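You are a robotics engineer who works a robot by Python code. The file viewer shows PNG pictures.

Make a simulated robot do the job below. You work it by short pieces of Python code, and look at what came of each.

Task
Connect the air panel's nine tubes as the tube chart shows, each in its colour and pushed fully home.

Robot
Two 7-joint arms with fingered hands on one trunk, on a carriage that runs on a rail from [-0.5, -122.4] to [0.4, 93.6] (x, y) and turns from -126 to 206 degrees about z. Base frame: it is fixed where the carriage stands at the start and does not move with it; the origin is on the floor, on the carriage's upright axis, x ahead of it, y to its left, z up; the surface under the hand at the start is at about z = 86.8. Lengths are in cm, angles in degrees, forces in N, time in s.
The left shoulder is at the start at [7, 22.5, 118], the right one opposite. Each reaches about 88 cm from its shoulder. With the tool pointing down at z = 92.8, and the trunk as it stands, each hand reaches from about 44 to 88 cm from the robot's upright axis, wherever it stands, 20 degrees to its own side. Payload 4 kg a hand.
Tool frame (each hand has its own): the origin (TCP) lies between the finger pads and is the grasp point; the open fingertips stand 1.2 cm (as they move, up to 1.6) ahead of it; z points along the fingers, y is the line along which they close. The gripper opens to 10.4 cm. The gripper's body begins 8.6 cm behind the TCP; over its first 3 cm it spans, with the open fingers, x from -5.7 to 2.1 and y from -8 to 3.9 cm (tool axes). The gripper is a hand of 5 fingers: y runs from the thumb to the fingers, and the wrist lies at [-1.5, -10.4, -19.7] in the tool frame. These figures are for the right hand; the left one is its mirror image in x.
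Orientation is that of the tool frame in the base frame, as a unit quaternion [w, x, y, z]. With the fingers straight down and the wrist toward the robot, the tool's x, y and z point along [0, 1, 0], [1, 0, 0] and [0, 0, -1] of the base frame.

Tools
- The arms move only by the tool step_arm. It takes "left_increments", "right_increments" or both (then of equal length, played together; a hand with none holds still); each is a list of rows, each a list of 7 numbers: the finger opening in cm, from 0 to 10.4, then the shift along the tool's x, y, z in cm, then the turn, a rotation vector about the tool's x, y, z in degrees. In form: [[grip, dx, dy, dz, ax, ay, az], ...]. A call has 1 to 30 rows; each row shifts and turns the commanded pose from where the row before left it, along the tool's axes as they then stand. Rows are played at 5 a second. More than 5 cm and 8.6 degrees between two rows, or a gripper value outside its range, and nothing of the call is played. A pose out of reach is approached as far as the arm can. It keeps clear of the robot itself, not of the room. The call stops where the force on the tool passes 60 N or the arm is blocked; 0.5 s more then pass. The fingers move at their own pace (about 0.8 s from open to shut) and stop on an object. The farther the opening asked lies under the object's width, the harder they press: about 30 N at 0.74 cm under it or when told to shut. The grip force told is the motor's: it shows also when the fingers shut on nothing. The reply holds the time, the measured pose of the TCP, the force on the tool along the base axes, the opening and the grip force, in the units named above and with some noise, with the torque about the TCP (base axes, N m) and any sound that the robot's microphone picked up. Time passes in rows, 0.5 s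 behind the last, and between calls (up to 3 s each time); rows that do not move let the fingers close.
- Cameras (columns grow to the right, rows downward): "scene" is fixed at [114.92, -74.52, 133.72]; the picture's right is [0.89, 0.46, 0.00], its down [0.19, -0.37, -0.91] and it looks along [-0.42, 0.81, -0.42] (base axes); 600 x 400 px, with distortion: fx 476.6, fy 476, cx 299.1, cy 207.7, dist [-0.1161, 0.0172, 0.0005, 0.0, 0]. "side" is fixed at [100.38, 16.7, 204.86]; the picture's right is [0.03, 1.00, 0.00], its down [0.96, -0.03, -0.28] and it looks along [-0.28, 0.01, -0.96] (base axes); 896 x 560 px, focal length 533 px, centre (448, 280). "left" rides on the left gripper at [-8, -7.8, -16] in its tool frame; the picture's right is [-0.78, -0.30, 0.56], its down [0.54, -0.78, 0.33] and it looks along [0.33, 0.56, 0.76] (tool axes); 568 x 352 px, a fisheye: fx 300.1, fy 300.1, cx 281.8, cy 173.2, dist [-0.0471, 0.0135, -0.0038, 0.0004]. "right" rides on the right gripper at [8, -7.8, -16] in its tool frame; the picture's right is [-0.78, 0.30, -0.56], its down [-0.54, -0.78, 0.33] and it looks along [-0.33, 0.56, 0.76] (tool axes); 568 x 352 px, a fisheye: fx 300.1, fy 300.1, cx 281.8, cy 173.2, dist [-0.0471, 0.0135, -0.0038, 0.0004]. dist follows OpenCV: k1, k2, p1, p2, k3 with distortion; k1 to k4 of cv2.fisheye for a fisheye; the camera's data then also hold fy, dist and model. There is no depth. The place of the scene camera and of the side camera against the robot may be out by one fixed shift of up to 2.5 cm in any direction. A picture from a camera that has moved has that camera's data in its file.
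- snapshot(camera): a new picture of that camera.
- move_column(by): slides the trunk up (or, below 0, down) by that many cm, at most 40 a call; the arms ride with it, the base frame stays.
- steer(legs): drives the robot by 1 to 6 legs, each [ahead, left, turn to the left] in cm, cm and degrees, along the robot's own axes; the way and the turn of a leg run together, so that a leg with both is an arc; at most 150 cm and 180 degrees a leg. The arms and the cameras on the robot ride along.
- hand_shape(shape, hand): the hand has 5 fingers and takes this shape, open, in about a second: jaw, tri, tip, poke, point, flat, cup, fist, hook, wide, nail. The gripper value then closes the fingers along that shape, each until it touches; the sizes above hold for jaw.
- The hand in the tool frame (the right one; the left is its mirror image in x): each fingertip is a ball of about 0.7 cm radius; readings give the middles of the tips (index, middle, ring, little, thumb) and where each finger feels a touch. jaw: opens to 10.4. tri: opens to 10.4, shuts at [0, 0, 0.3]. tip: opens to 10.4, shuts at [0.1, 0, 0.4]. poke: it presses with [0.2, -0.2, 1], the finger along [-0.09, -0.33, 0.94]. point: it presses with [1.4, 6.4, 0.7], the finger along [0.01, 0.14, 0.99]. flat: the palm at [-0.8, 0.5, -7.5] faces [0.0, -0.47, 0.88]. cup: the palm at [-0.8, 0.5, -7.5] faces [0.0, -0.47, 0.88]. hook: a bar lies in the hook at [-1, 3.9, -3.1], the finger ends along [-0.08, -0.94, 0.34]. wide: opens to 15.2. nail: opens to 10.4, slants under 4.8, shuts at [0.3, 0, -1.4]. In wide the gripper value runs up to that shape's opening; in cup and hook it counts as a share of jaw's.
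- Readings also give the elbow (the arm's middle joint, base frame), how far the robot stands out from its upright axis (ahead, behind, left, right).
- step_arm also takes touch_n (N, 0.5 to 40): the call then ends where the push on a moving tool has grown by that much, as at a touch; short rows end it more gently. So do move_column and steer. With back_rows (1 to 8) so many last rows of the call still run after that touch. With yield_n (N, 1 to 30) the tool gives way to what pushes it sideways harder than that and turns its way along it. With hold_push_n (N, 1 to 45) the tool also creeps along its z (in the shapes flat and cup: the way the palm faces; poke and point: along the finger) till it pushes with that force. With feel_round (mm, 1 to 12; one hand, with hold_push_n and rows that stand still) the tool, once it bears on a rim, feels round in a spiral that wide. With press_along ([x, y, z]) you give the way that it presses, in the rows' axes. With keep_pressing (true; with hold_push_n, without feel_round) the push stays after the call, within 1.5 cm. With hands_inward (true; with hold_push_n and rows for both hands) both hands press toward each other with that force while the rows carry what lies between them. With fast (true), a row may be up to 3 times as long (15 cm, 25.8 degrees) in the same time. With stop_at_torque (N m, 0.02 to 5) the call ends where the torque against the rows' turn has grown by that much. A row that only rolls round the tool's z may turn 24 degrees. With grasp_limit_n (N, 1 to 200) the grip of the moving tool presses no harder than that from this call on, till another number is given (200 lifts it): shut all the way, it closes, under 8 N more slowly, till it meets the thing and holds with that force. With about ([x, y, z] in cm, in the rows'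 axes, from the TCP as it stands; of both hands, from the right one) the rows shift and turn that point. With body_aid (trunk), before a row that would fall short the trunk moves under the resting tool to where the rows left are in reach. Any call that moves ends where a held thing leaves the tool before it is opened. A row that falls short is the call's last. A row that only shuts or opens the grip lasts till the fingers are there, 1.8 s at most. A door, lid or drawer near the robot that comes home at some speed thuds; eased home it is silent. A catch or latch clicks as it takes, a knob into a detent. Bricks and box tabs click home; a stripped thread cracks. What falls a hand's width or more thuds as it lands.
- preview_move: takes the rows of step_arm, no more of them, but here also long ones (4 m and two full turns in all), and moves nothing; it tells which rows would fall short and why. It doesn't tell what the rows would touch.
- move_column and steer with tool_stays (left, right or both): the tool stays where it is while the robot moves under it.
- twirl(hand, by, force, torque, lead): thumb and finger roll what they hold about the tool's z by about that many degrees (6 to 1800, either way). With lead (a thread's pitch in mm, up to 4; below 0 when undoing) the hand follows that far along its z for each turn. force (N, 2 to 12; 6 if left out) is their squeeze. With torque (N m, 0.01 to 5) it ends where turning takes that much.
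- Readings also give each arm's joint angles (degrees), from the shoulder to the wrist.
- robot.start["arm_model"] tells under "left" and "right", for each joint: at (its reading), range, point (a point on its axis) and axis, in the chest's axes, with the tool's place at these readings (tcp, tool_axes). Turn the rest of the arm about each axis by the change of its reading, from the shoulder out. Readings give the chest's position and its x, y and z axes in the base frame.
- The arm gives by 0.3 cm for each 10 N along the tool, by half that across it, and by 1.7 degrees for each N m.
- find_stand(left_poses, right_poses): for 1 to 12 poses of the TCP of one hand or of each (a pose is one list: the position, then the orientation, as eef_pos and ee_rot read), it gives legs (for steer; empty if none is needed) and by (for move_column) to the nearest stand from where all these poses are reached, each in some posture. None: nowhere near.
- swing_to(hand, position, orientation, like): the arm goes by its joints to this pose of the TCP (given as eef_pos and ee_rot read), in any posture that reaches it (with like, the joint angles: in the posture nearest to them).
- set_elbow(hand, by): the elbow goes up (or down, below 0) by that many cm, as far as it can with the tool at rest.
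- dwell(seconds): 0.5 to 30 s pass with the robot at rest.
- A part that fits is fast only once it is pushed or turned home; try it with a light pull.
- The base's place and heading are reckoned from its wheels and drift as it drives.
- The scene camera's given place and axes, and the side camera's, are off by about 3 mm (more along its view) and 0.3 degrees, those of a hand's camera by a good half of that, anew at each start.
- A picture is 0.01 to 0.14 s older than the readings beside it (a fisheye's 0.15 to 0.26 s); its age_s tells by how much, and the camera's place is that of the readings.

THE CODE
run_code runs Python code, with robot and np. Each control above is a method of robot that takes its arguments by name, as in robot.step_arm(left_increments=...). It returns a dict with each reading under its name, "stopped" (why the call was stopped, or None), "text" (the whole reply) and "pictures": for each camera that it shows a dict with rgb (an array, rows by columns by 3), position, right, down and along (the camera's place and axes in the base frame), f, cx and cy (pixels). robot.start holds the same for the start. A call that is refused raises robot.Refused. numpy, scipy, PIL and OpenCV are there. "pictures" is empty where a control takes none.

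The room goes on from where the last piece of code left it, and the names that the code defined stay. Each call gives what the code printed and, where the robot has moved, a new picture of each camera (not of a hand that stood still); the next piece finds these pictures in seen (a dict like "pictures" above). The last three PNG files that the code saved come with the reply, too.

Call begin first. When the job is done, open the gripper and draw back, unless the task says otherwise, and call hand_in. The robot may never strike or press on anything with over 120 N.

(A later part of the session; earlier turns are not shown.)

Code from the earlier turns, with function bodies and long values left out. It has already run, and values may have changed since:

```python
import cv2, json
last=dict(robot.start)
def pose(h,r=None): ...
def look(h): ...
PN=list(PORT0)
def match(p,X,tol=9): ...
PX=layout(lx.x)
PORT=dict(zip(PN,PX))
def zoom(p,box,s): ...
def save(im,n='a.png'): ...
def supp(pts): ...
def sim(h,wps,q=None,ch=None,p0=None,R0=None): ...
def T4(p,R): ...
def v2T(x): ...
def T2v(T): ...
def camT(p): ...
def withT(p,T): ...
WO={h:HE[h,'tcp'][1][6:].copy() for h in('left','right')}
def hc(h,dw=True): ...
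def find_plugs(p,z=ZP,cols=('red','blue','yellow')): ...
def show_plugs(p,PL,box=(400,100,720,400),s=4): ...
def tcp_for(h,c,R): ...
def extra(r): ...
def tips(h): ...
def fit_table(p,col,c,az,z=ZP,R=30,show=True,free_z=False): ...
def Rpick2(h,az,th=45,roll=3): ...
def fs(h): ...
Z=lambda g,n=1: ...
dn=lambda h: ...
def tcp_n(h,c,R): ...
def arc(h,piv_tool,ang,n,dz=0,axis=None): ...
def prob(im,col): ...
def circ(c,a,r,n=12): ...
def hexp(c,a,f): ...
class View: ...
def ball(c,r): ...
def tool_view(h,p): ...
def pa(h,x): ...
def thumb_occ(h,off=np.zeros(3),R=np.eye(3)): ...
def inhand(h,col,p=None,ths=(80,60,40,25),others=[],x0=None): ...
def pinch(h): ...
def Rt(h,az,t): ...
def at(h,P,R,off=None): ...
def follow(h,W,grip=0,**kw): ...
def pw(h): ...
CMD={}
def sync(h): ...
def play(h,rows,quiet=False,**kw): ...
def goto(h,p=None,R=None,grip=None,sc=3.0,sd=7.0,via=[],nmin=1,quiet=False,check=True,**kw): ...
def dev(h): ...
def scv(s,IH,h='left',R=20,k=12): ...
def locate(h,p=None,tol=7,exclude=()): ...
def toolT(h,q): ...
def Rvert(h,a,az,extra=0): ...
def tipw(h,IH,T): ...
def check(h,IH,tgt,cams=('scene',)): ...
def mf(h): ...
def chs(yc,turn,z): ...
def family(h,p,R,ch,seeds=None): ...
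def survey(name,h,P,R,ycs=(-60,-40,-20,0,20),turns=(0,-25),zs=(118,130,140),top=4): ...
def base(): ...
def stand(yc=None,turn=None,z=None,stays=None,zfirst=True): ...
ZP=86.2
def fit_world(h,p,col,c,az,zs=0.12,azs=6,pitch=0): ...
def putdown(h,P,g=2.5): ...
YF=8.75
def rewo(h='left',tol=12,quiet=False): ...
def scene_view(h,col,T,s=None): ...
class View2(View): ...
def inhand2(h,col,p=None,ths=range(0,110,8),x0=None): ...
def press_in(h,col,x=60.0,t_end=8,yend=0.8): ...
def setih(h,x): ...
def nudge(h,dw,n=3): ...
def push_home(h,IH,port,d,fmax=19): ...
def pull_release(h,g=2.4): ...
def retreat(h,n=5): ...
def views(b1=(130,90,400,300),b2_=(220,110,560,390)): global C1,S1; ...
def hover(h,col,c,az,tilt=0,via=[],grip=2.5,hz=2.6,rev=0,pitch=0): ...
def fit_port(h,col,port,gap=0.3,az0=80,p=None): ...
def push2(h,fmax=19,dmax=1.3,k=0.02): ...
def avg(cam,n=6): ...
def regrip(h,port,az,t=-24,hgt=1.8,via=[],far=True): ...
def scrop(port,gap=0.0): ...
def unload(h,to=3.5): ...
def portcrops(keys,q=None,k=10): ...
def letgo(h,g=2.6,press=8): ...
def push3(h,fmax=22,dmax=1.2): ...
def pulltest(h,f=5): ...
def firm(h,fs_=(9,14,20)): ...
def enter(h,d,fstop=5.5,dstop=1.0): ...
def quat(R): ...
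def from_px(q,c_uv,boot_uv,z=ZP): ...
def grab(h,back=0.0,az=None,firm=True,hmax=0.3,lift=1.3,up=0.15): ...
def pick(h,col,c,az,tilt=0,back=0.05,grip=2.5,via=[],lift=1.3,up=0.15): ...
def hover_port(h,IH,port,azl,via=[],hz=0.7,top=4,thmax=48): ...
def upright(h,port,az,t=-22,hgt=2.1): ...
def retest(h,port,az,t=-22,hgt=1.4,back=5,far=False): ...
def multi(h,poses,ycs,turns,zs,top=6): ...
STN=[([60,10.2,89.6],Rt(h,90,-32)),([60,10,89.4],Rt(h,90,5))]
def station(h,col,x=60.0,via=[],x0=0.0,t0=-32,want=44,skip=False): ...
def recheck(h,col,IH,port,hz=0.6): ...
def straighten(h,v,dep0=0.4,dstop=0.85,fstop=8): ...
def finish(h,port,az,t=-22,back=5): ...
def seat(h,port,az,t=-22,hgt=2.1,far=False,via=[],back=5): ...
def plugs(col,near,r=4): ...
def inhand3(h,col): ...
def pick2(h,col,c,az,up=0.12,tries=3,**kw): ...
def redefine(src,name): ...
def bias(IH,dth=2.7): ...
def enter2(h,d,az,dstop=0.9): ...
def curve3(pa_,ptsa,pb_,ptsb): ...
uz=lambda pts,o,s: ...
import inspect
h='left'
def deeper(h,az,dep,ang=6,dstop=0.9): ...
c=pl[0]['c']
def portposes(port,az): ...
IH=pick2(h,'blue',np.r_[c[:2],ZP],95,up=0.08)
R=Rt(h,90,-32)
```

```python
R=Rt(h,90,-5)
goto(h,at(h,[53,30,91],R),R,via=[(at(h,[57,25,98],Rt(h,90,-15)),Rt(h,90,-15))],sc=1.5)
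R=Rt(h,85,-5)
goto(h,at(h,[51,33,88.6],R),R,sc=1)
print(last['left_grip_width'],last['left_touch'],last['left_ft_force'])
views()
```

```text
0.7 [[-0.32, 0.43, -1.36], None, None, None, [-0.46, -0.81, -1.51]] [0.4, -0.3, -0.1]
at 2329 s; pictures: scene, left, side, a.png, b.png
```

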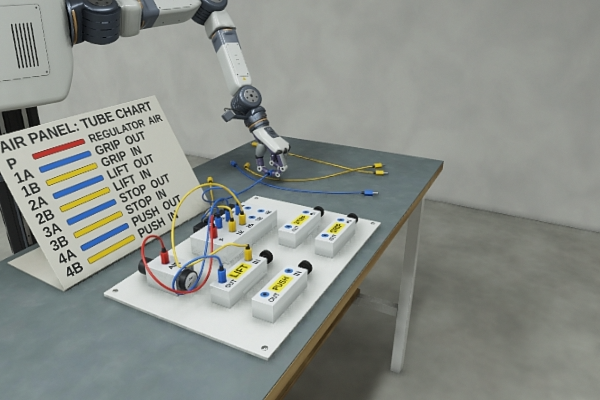

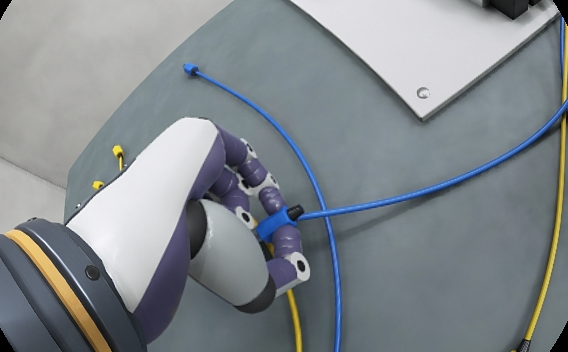

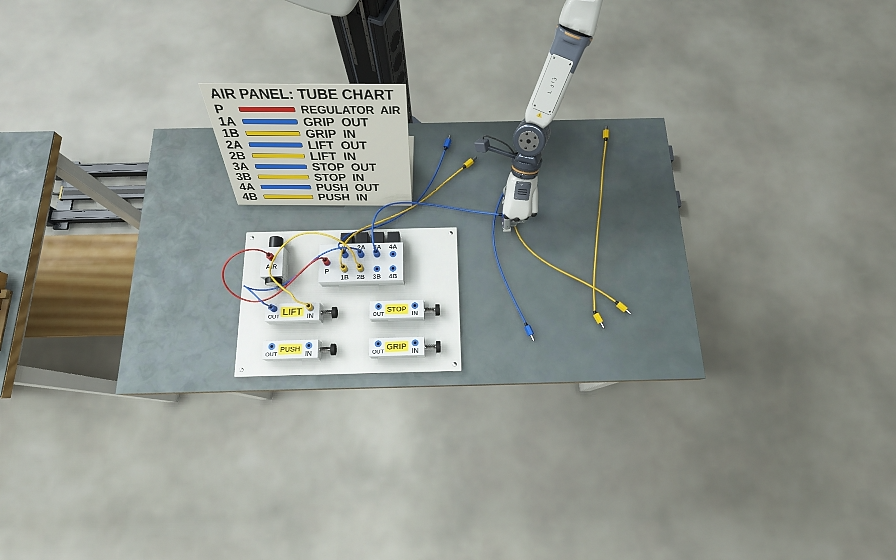

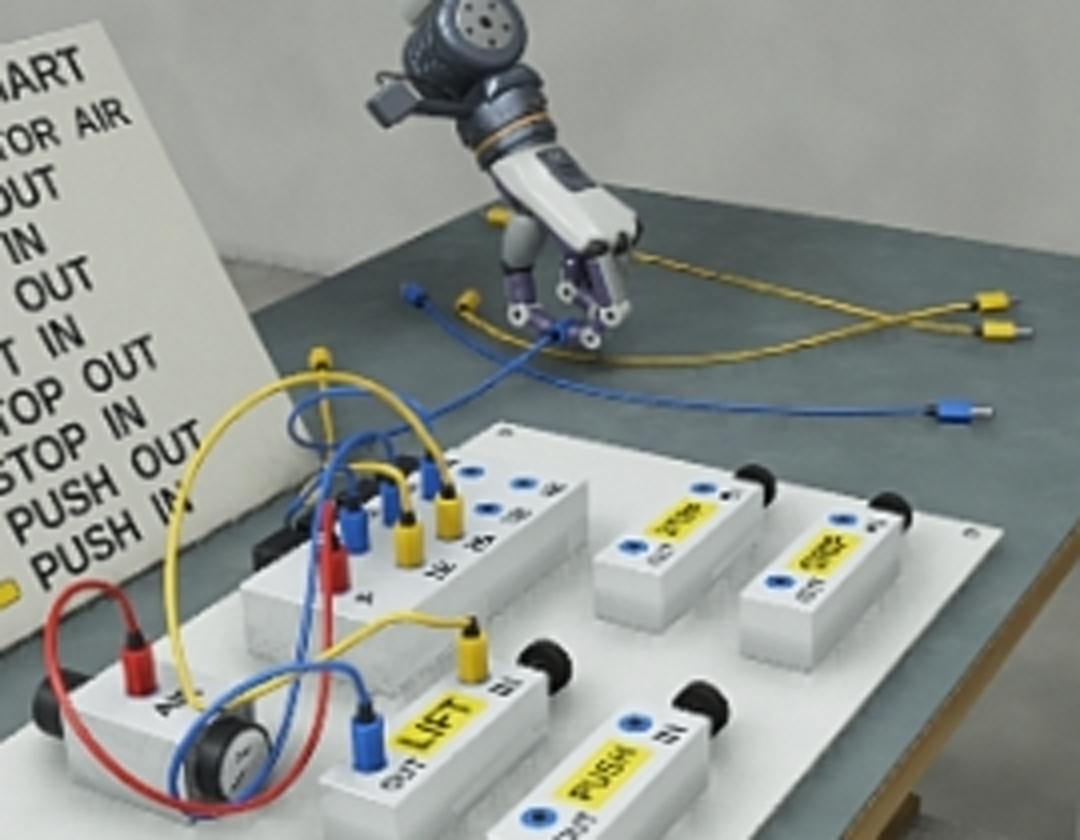

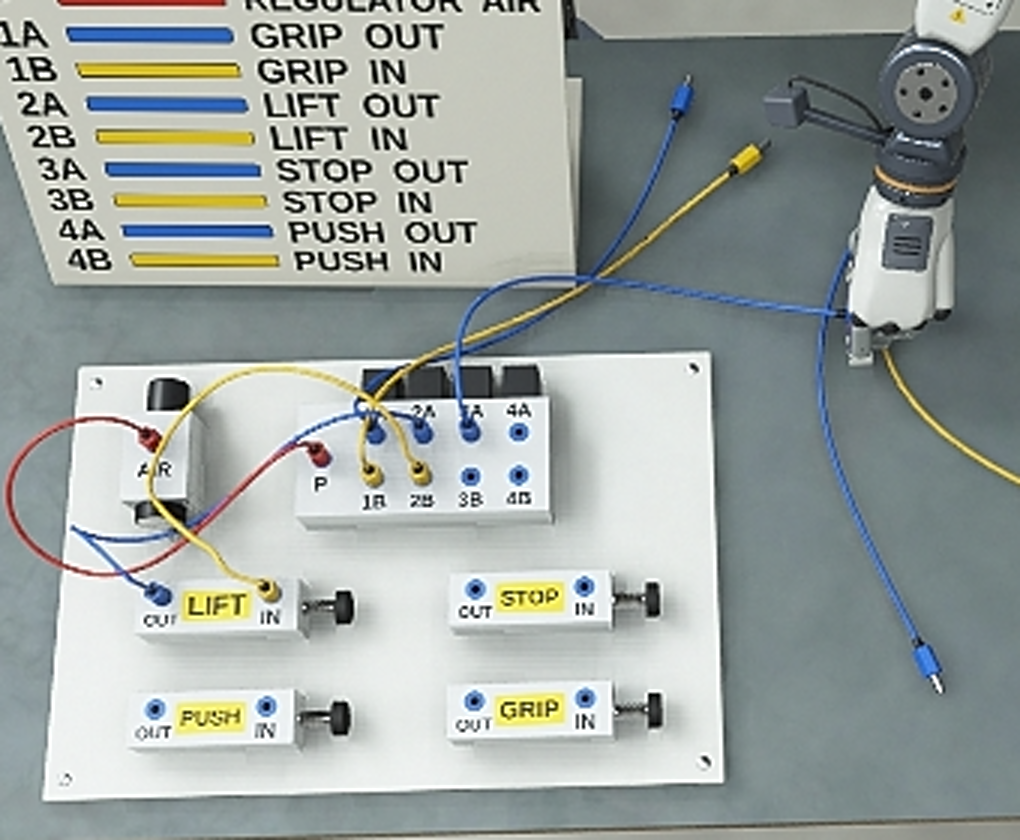

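```python
src=inspect.getsource(station)
src=src.replace("want=44,skip=False):","want=44,skip=False,low=False):").replace("goto(h,at(h,[x,YF+1.5,94.5],R1,off),R1,via=via,sc=2,sd=6)","goto(h,at(h,[x,YF+4,91.8] if low else [x,YF+1.5,94.5],R1,off),R1,via=via,sc=2,sd=6)")
redefine(src,'station')
R=Rt(h,90,-15); R1=Rt(h,90,-32)
goto(h,at(h,[60,YF+4,91.8],R1),R1,via=[(at(h,[56.5,23,90.3],R),R)],sc=1.2)
print(last['left_grip_width'],last['left_touch'],last['left_ft_force'])
IH=inhand2(h,'blue',x0=IH['x']); print(IH['x'])
save(zoom(look(h),(200,130,480,350),4))
```

```text
0.71 [[-0.28, 0.55, -1.43], None, None, None, [-0.3, -0.79, -1.39]] [-0.4, 0.4, -0.4]
[ 0.26 -0.11  0.14 93.04 -4.61 18.29]
at 2334 s; pictures: scene, left, side, a.png
```

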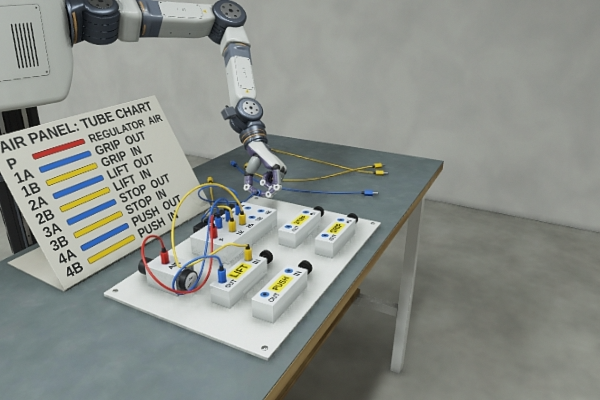

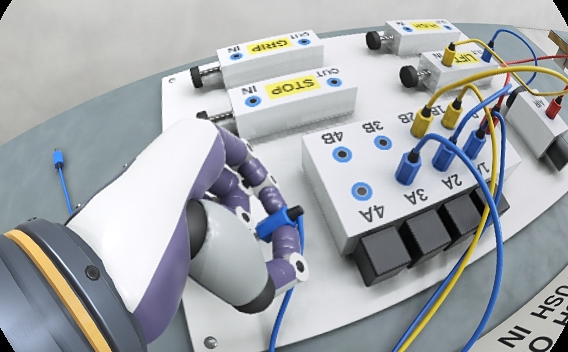

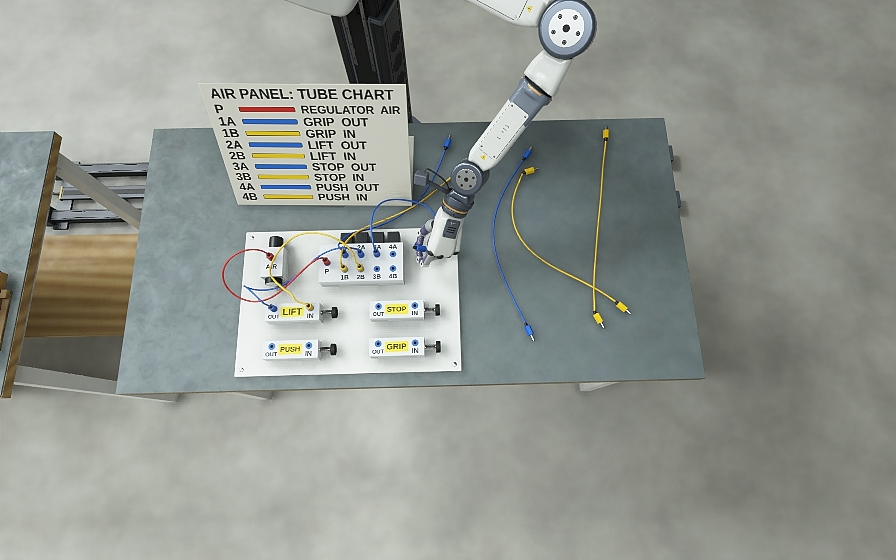

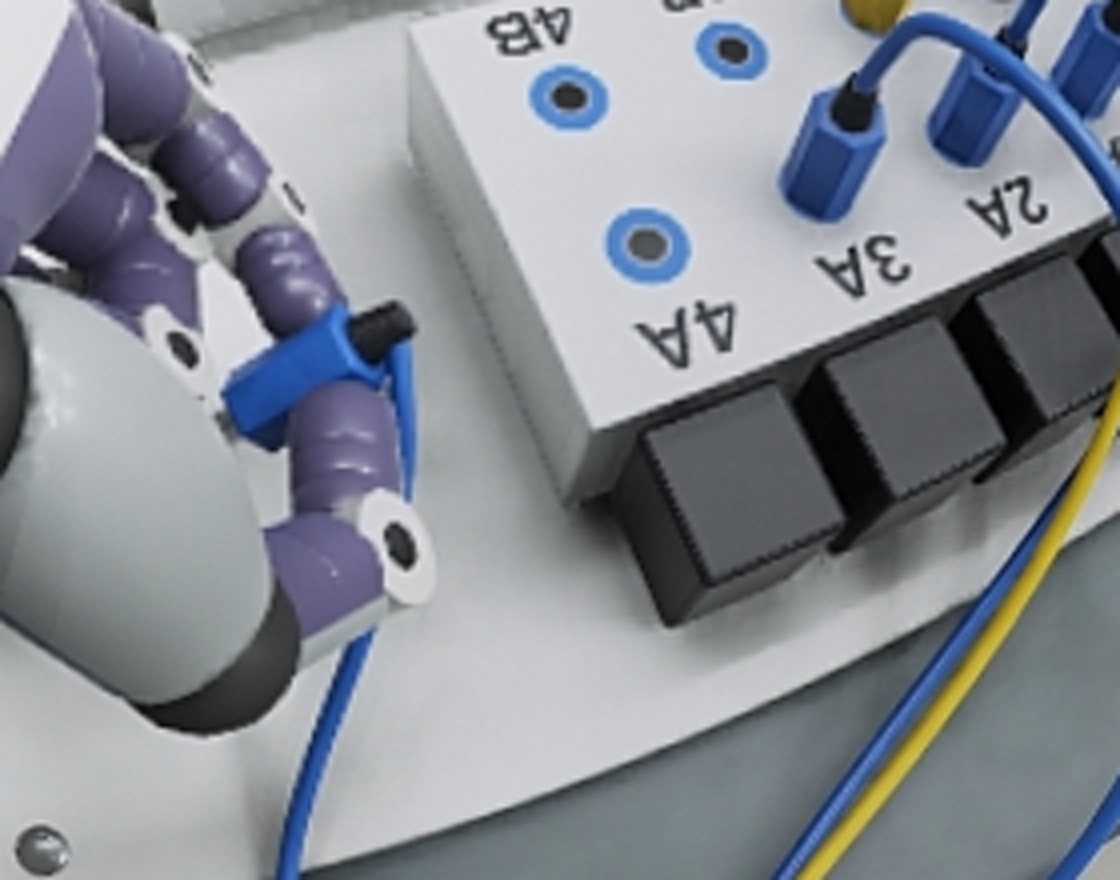

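```python
IH=station(h,'blue',x=59.8,x0=IH['x'][0],want=44,low=True)
```

```text
rewo n 7 e 0.06 d [-0.    0.15 -0.12] dev [ 0.23 -0.21 -0.1 ] WO [-0.15  0.23 -0.44]
  arc [59.46 10.23 89.74] [0.33, 1.77, 1.83] 0.67 [ 0.32 -0.17  0.1  82.19  0.31  7.37]
  t-15 [59.58 10.43 89.63] [-0.67, 2.43, 2.24] 0.67 [ 0.42 -0.08  0.11 66.29 -1.45  8.89]
  t-7 [59.63 10.27 89.6 ] [-0.6, 2.84, 1.83] 0.66 [ 0.47  0.    0.14 57.49 -0.71  4.97]
  t2 [59.41 10.37 89.37] [0.25, 3.64, 0.43] 0.67 [ 0.39  0.02  0.17 52.58 -2.31  3.04]
  lean [59.43 10.45 89.35] [0.41, 3.66, 0.81] 0.63 None
 inhand [ 0.52  0.08  0.2  53.24  1.29  8.64] [2.28 0.26 0.37] 0.53 [[-0.32, 0.56, -1.29], None, None, None, [-0.12, -0.75, -1.5]]
at 2354 s; pictures: scene, left, side, b.png
```

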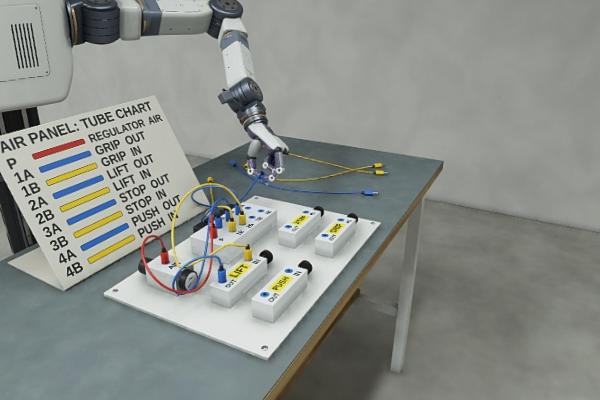

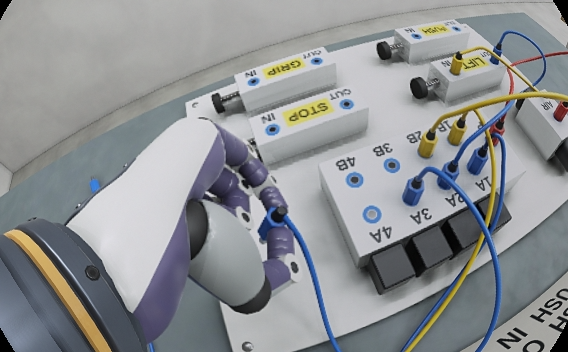

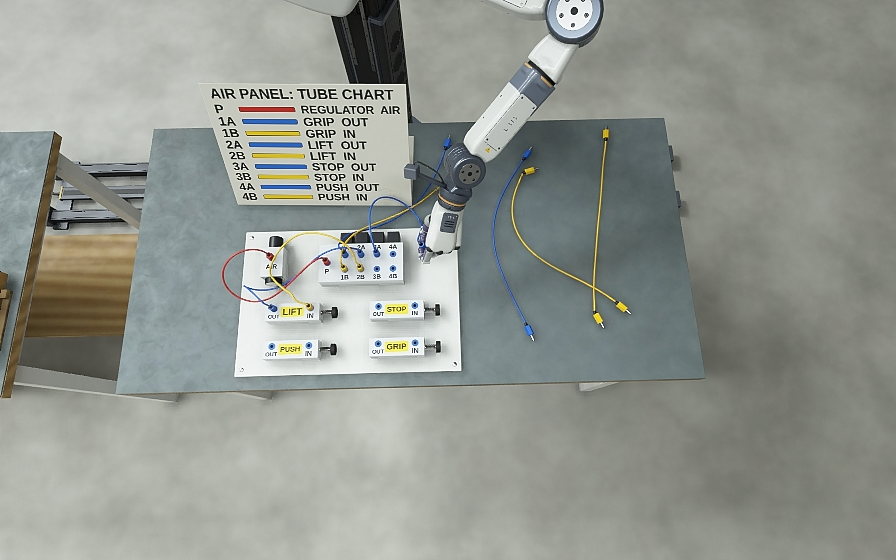

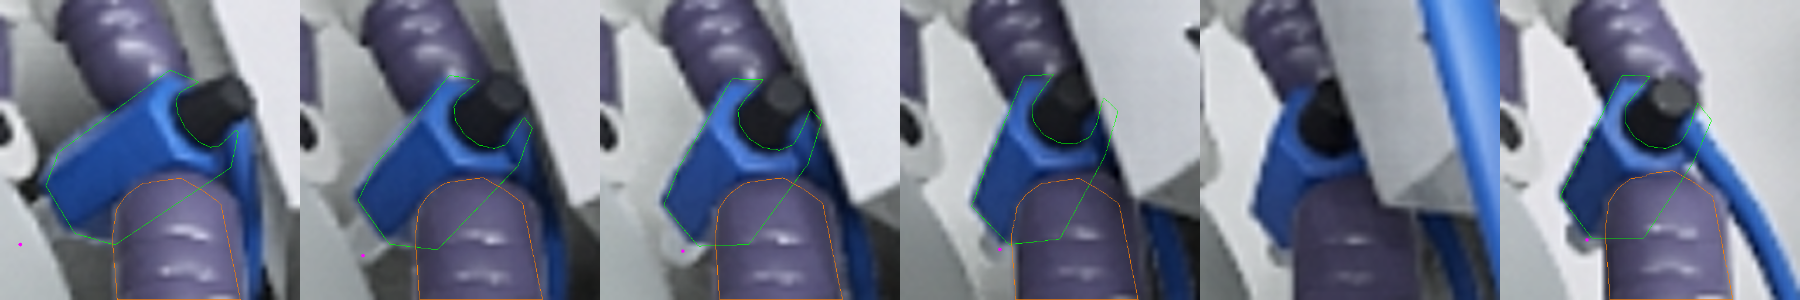

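```python
Ra=Rt(h,80,-35); Rb=Rt(h,60,-45)
W=[(at(h,[59,12,103],Ra),Ra),(at(h,[56,5,112],Ra),Ra),(at(h,[60,-4,114],Rb),Rb),(at(h,[70,-5,111],Rb),Rb)]
print(sim(h,W))
goto(h,*W[-1],via=W[:-1],sc=1.8,sd=5)
print(last['left_grip_width'],last['left_touch'],last['left_ft_force'],last['left_joint angles'])
views()
```

```text
{'err': 0.0, 'lim': 17, 'chart': 12.6, 'table': 21.9, 'q': array([ 73.,  64., -78.,  81., 124., -42.,   7.])}
0.53 [[-0.33, 0.58, -1.26], None, None, None, [-0.14, -0.72, -1.4]] [0.0, -0.3, -0.9] [74.4, 64.4, -79.8, 81.2, 124.5, -41.6, 7.0]
at 2359 s; pictures: scene, left, side, a.png, b.png
```

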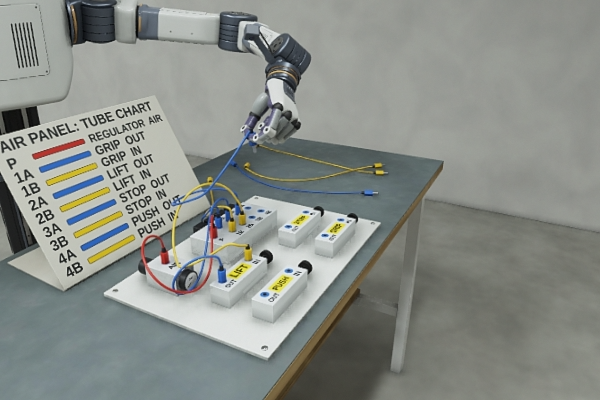

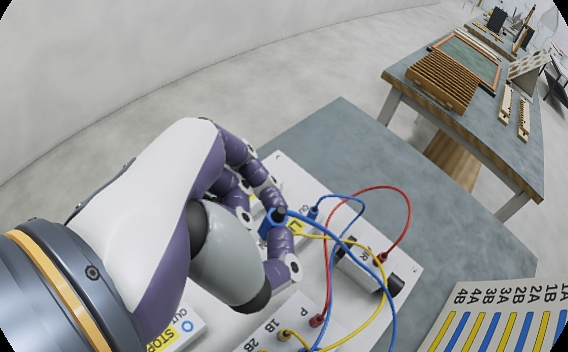

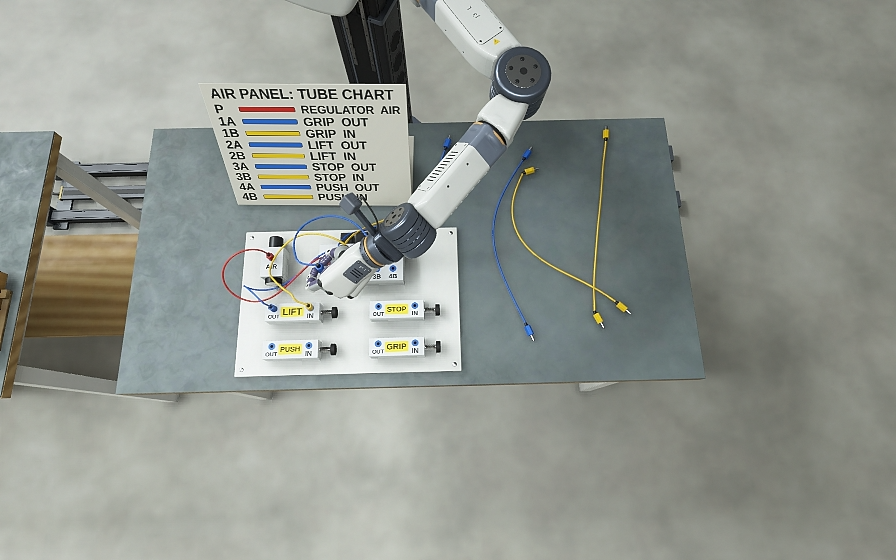

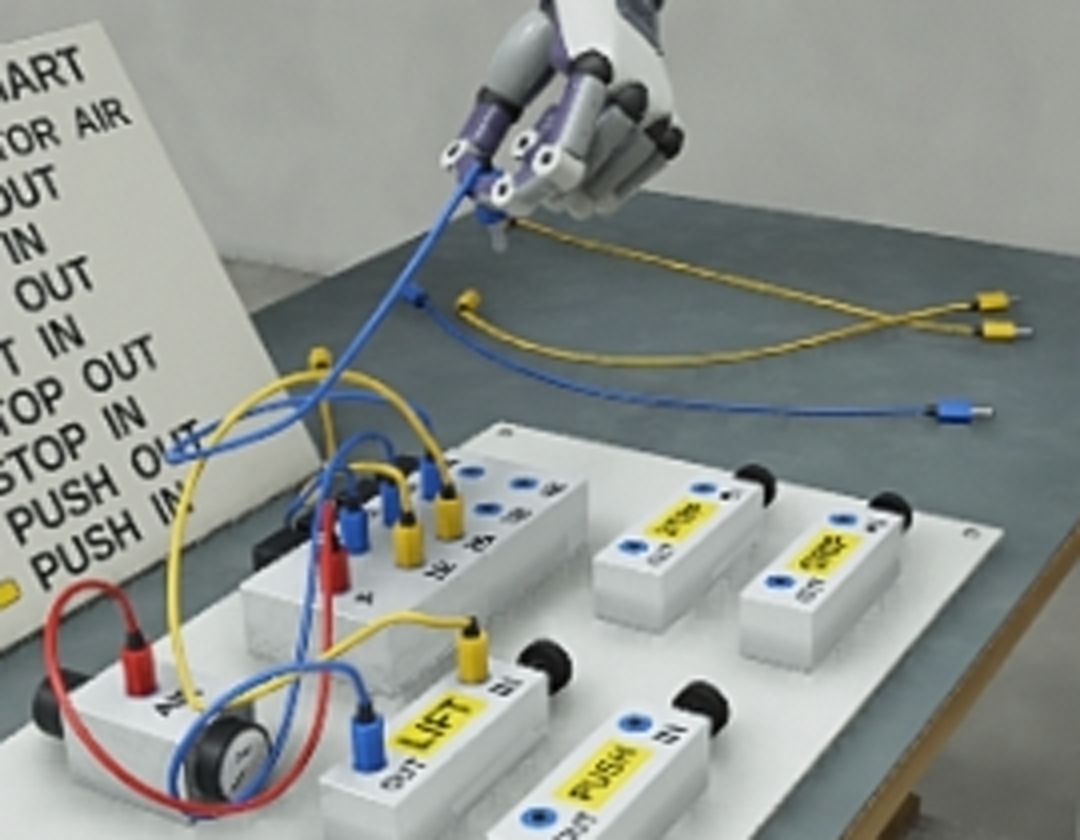

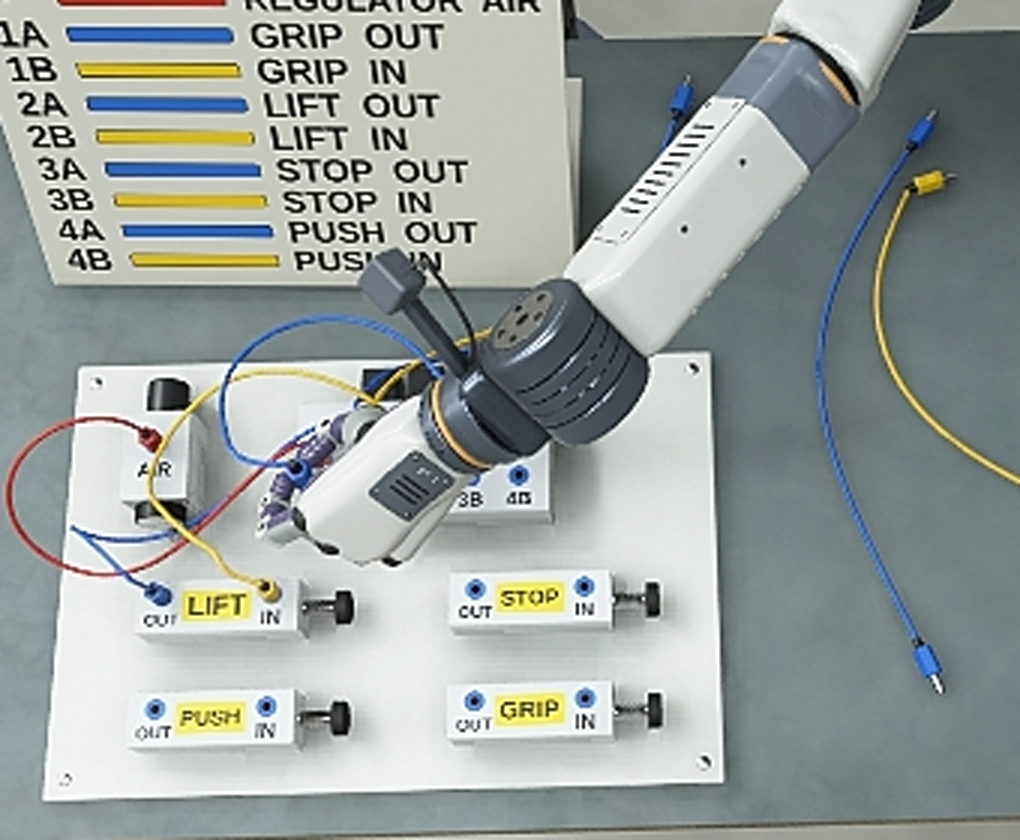

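```python
Rb=Rt(h,60,-50)
goto(h,at(h,[72.8,1,100],Rb),Rb,via=[(at(h,[73,-3,106],Rb),Rb)],sc=1.5,sd=5)
IH=inhand2(h,'blue',x0=IH['x']); print(IH['x']); im0=IH['img']; IH=bias(IH,2.5)
d,im=hover_port(h,IH,'SO',60,top=3,thmax=53)
save(np.hstack([im,cv2.resize(im0,(480,480))]))
```

```text
[ 0.52  0.08  0.23 50.89  1.03  5.73]
 hand tilt 53.0
{'err': 0.0, 'lim': 15, 'chart': 6.7, 'table': 9.0, 'q': array([ 50.,  49., -66.,  39., 149., -58., -36.])}
 n 3 d [0.05 0.01 1.28]
 n 3 d [-0.33 -0.48 -0.37] [-0.1, 0.7, 0.2] 0.53
at 2365 s; pictures: scene, left, side, a.png
```

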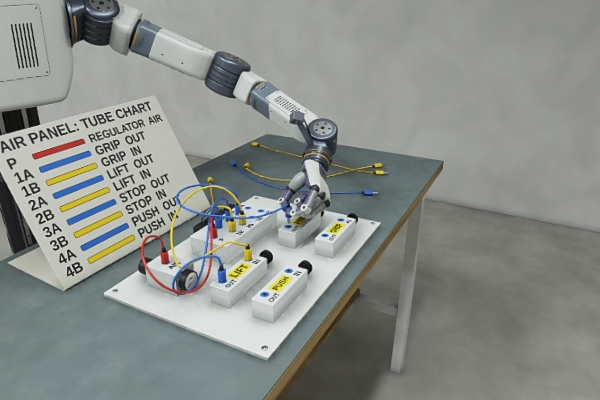

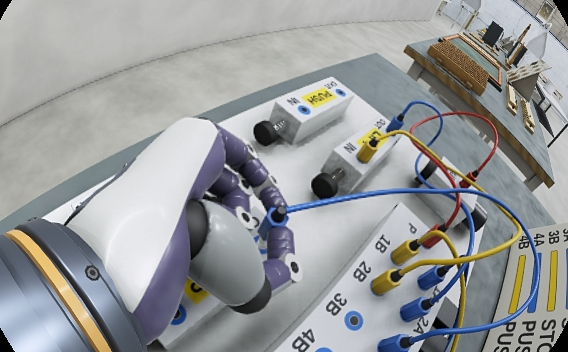

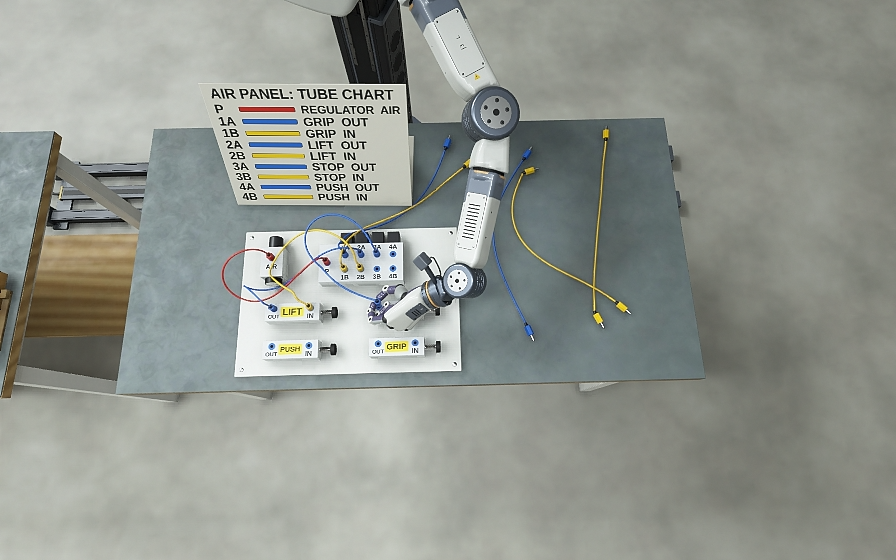

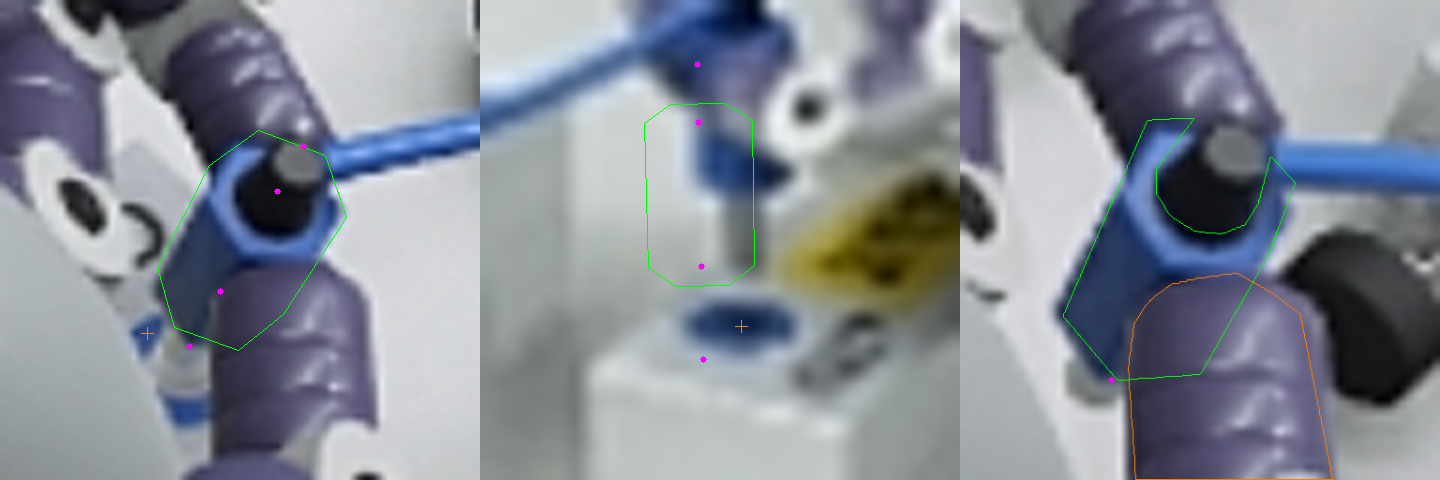

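```python
p,R=pose(h); print('by readings',p+WO[h]+R@IH['tip']-PORT['SO'])
for i in range(2):
    d,n,im=check(h,IH,PORT['SO']); print(n,d)
save(im)
```

```text
by readings [-0.14  0.16  0.78]
3 [-0.34 -0.44 -0.3 ]
3 [-0.34 -0.44 -0.3 ]
at 2366 s; pictures: scene, side, a.png
```

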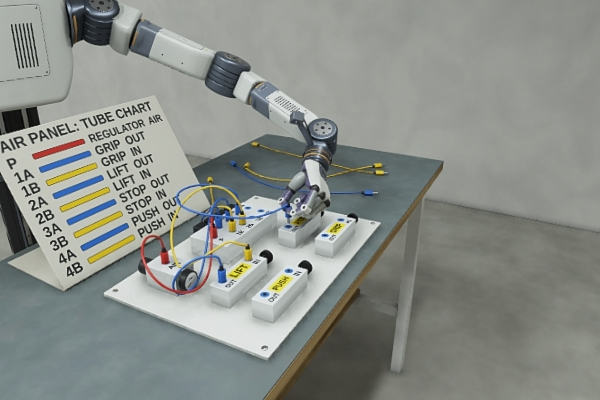

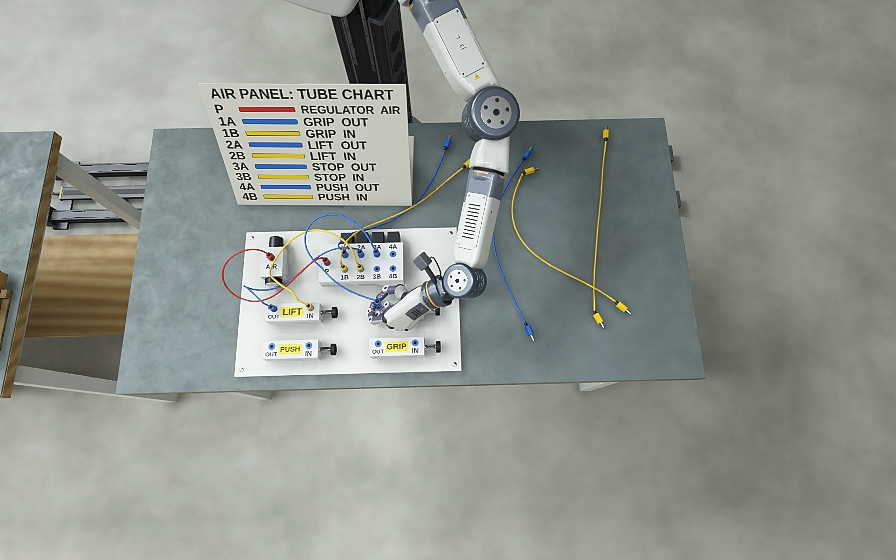

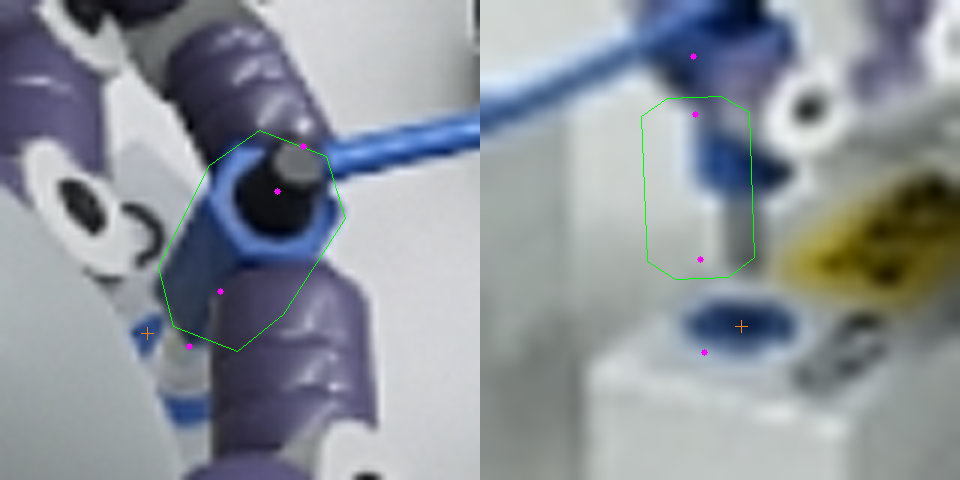

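```python
print(PN)
CUR=['SO']
src=inspect.getsource(locate).replace("if PN[i] not in exclude]","if PN[i] not in exclude and PN[i] not in DONE and PN[i] not in CUR]")
redefine(src,'locate')
print([(PN[i],np.round(u)) for i,u in match(hc(h),PX,7)])
d,n,im=check(h,IH,PORT['SO']); print(n,d); save(im)
```

```text
['AIR', 'P', 'LO', 'LI', 'PO', 'PI', 'SO', 'SI', 'GO', 'GI', '1A', '1B', '2A', '2B', '3A', '3B', '4A', '4B']
[('PO', array([340.,  92.])), ('PI', array([304., 110.])), ('SO', array([256., 238.])), ('3B', array([353., 320.]))]
2 [-0.    0.07  0.72]
at 2367 s; pictures: scene, side, a.png
```

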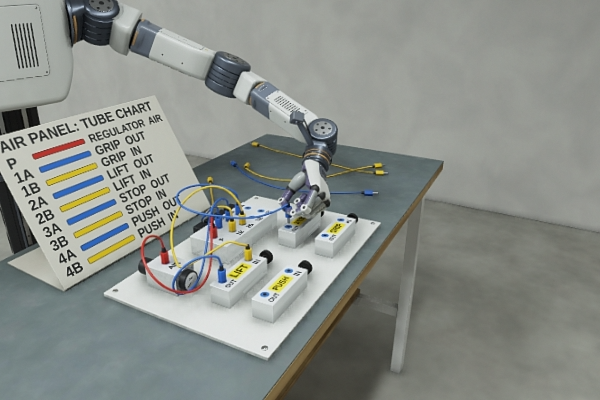

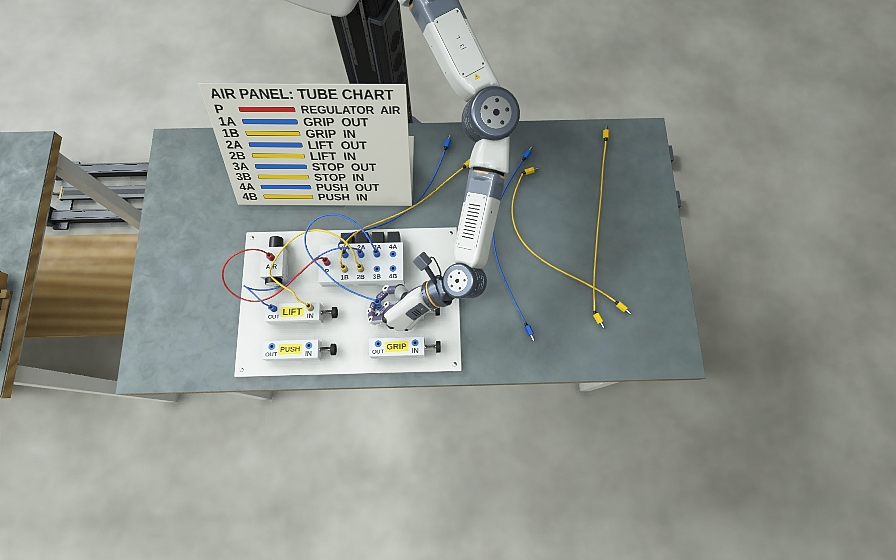

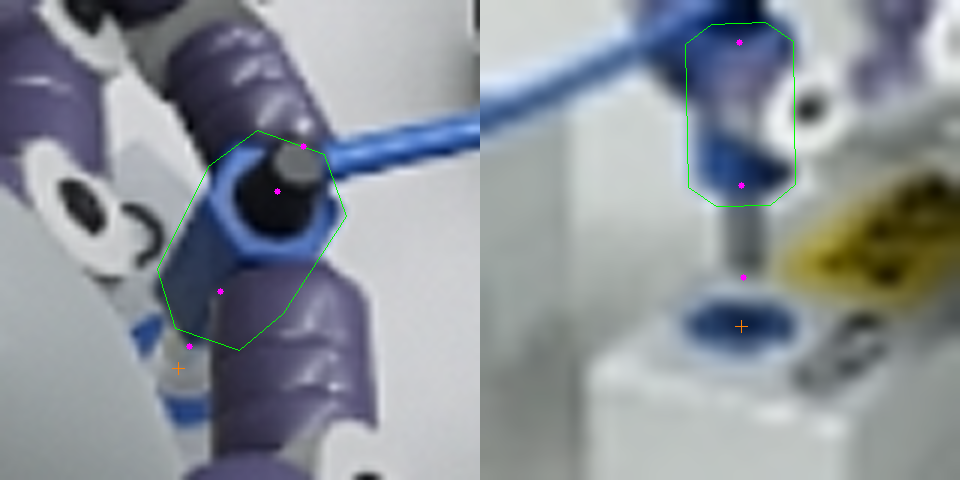

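```python
why,dep=enter2(h,d,60)
save(np.hstack([scrop('SO'),zoom(look(h),(235,170,325,280),4)]))
```

```text
enter 0.16:-0.3/0.2 0.15:1.2/0.2 0.20:3.4/-0.8 0.49:2.6/-1.2 0.49:3.3/-1.1 0.74:2.8/-1.0 0.86:2.9/-1.4 0.91:4.2/-1.0 in w 0.54 tq 0.04 moved [ 0.04 -0.09] [0, 4]
at 2376 s; pictures: scene, left, side, a.png
```

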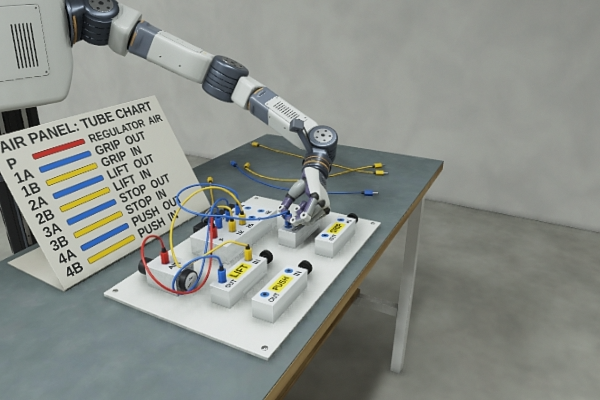

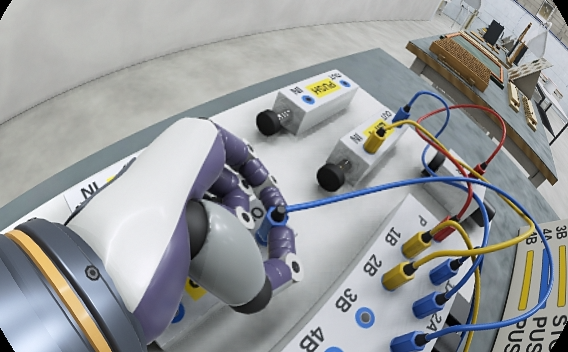

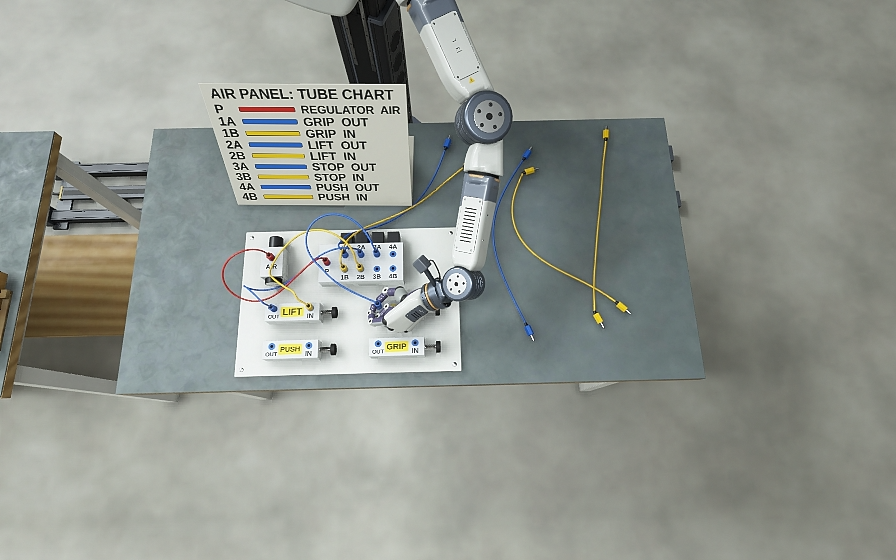

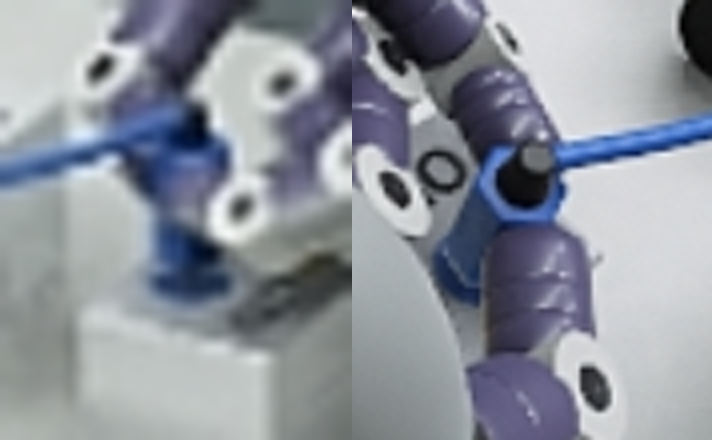

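```python
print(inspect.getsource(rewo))
redefine('''def retest(h,port,az,t=-22,hgt=1.5,back=5,far=False):
    ok,ims=regrip(h,port,az,t,hgt,far=far); ims=[ims[-1],scrop(port)]
    if not ok or last[h+'_grip_width']<0.25:
        play(h,Z(2.6,3),quiet=True); sync(h); save(np.hstack(ims)); print(port,'pinch slipped, no test'); return None
    fast=pulltest(h); ims.append(scrop(port))
    if last[h+'_grip_width']<0.1:
        play(h,Z(2.6,3),quiet=True); sync(h); save(np.hstack(ims)); print(port,'pinch slipped in the test'); return None
    print(port,'FAST' if fast else 'NOT FAST')
    letgo(h,press=10 if fast else 22)
    if fast and back: retreat(h,back); DONE.add(port)
    ims.append(scrop(port)); save(np.hstack(ims)); return fast
''','retest')
ims=upright(h,'SO',60,t=-24,hgt=2.0)
ok=seat(h,'SO',60,t=-24,hgt=2.0); print(ok)
```

```text
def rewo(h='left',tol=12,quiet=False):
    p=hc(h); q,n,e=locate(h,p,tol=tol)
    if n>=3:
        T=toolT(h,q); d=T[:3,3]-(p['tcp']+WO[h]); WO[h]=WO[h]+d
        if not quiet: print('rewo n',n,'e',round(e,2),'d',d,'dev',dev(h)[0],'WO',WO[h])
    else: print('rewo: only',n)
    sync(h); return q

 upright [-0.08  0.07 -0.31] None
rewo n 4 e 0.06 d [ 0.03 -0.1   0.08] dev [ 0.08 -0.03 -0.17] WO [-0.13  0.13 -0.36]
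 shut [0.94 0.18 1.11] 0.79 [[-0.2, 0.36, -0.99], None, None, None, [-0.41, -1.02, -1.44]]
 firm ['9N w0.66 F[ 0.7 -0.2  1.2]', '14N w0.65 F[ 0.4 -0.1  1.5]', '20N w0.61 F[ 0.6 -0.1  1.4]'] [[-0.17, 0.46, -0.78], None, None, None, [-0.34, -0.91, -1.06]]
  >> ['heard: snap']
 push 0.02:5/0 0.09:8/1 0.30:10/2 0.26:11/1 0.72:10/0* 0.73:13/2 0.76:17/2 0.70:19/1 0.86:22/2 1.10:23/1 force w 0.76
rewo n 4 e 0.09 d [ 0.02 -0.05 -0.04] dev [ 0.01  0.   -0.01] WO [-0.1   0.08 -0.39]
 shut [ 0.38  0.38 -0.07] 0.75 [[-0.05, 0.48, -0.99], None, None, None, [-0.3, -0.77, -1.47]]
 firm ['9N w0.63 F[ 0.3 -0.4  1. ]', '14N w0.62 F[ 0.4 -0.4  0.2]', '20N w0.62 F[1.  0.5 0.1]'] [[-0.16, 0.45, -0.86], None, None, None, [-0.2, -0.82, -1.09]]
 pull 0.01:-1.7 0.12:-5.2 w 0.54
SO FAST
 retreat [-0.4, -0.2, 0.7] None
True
at 2437 s; pictures: scene, left, side, b.png, a.png
```

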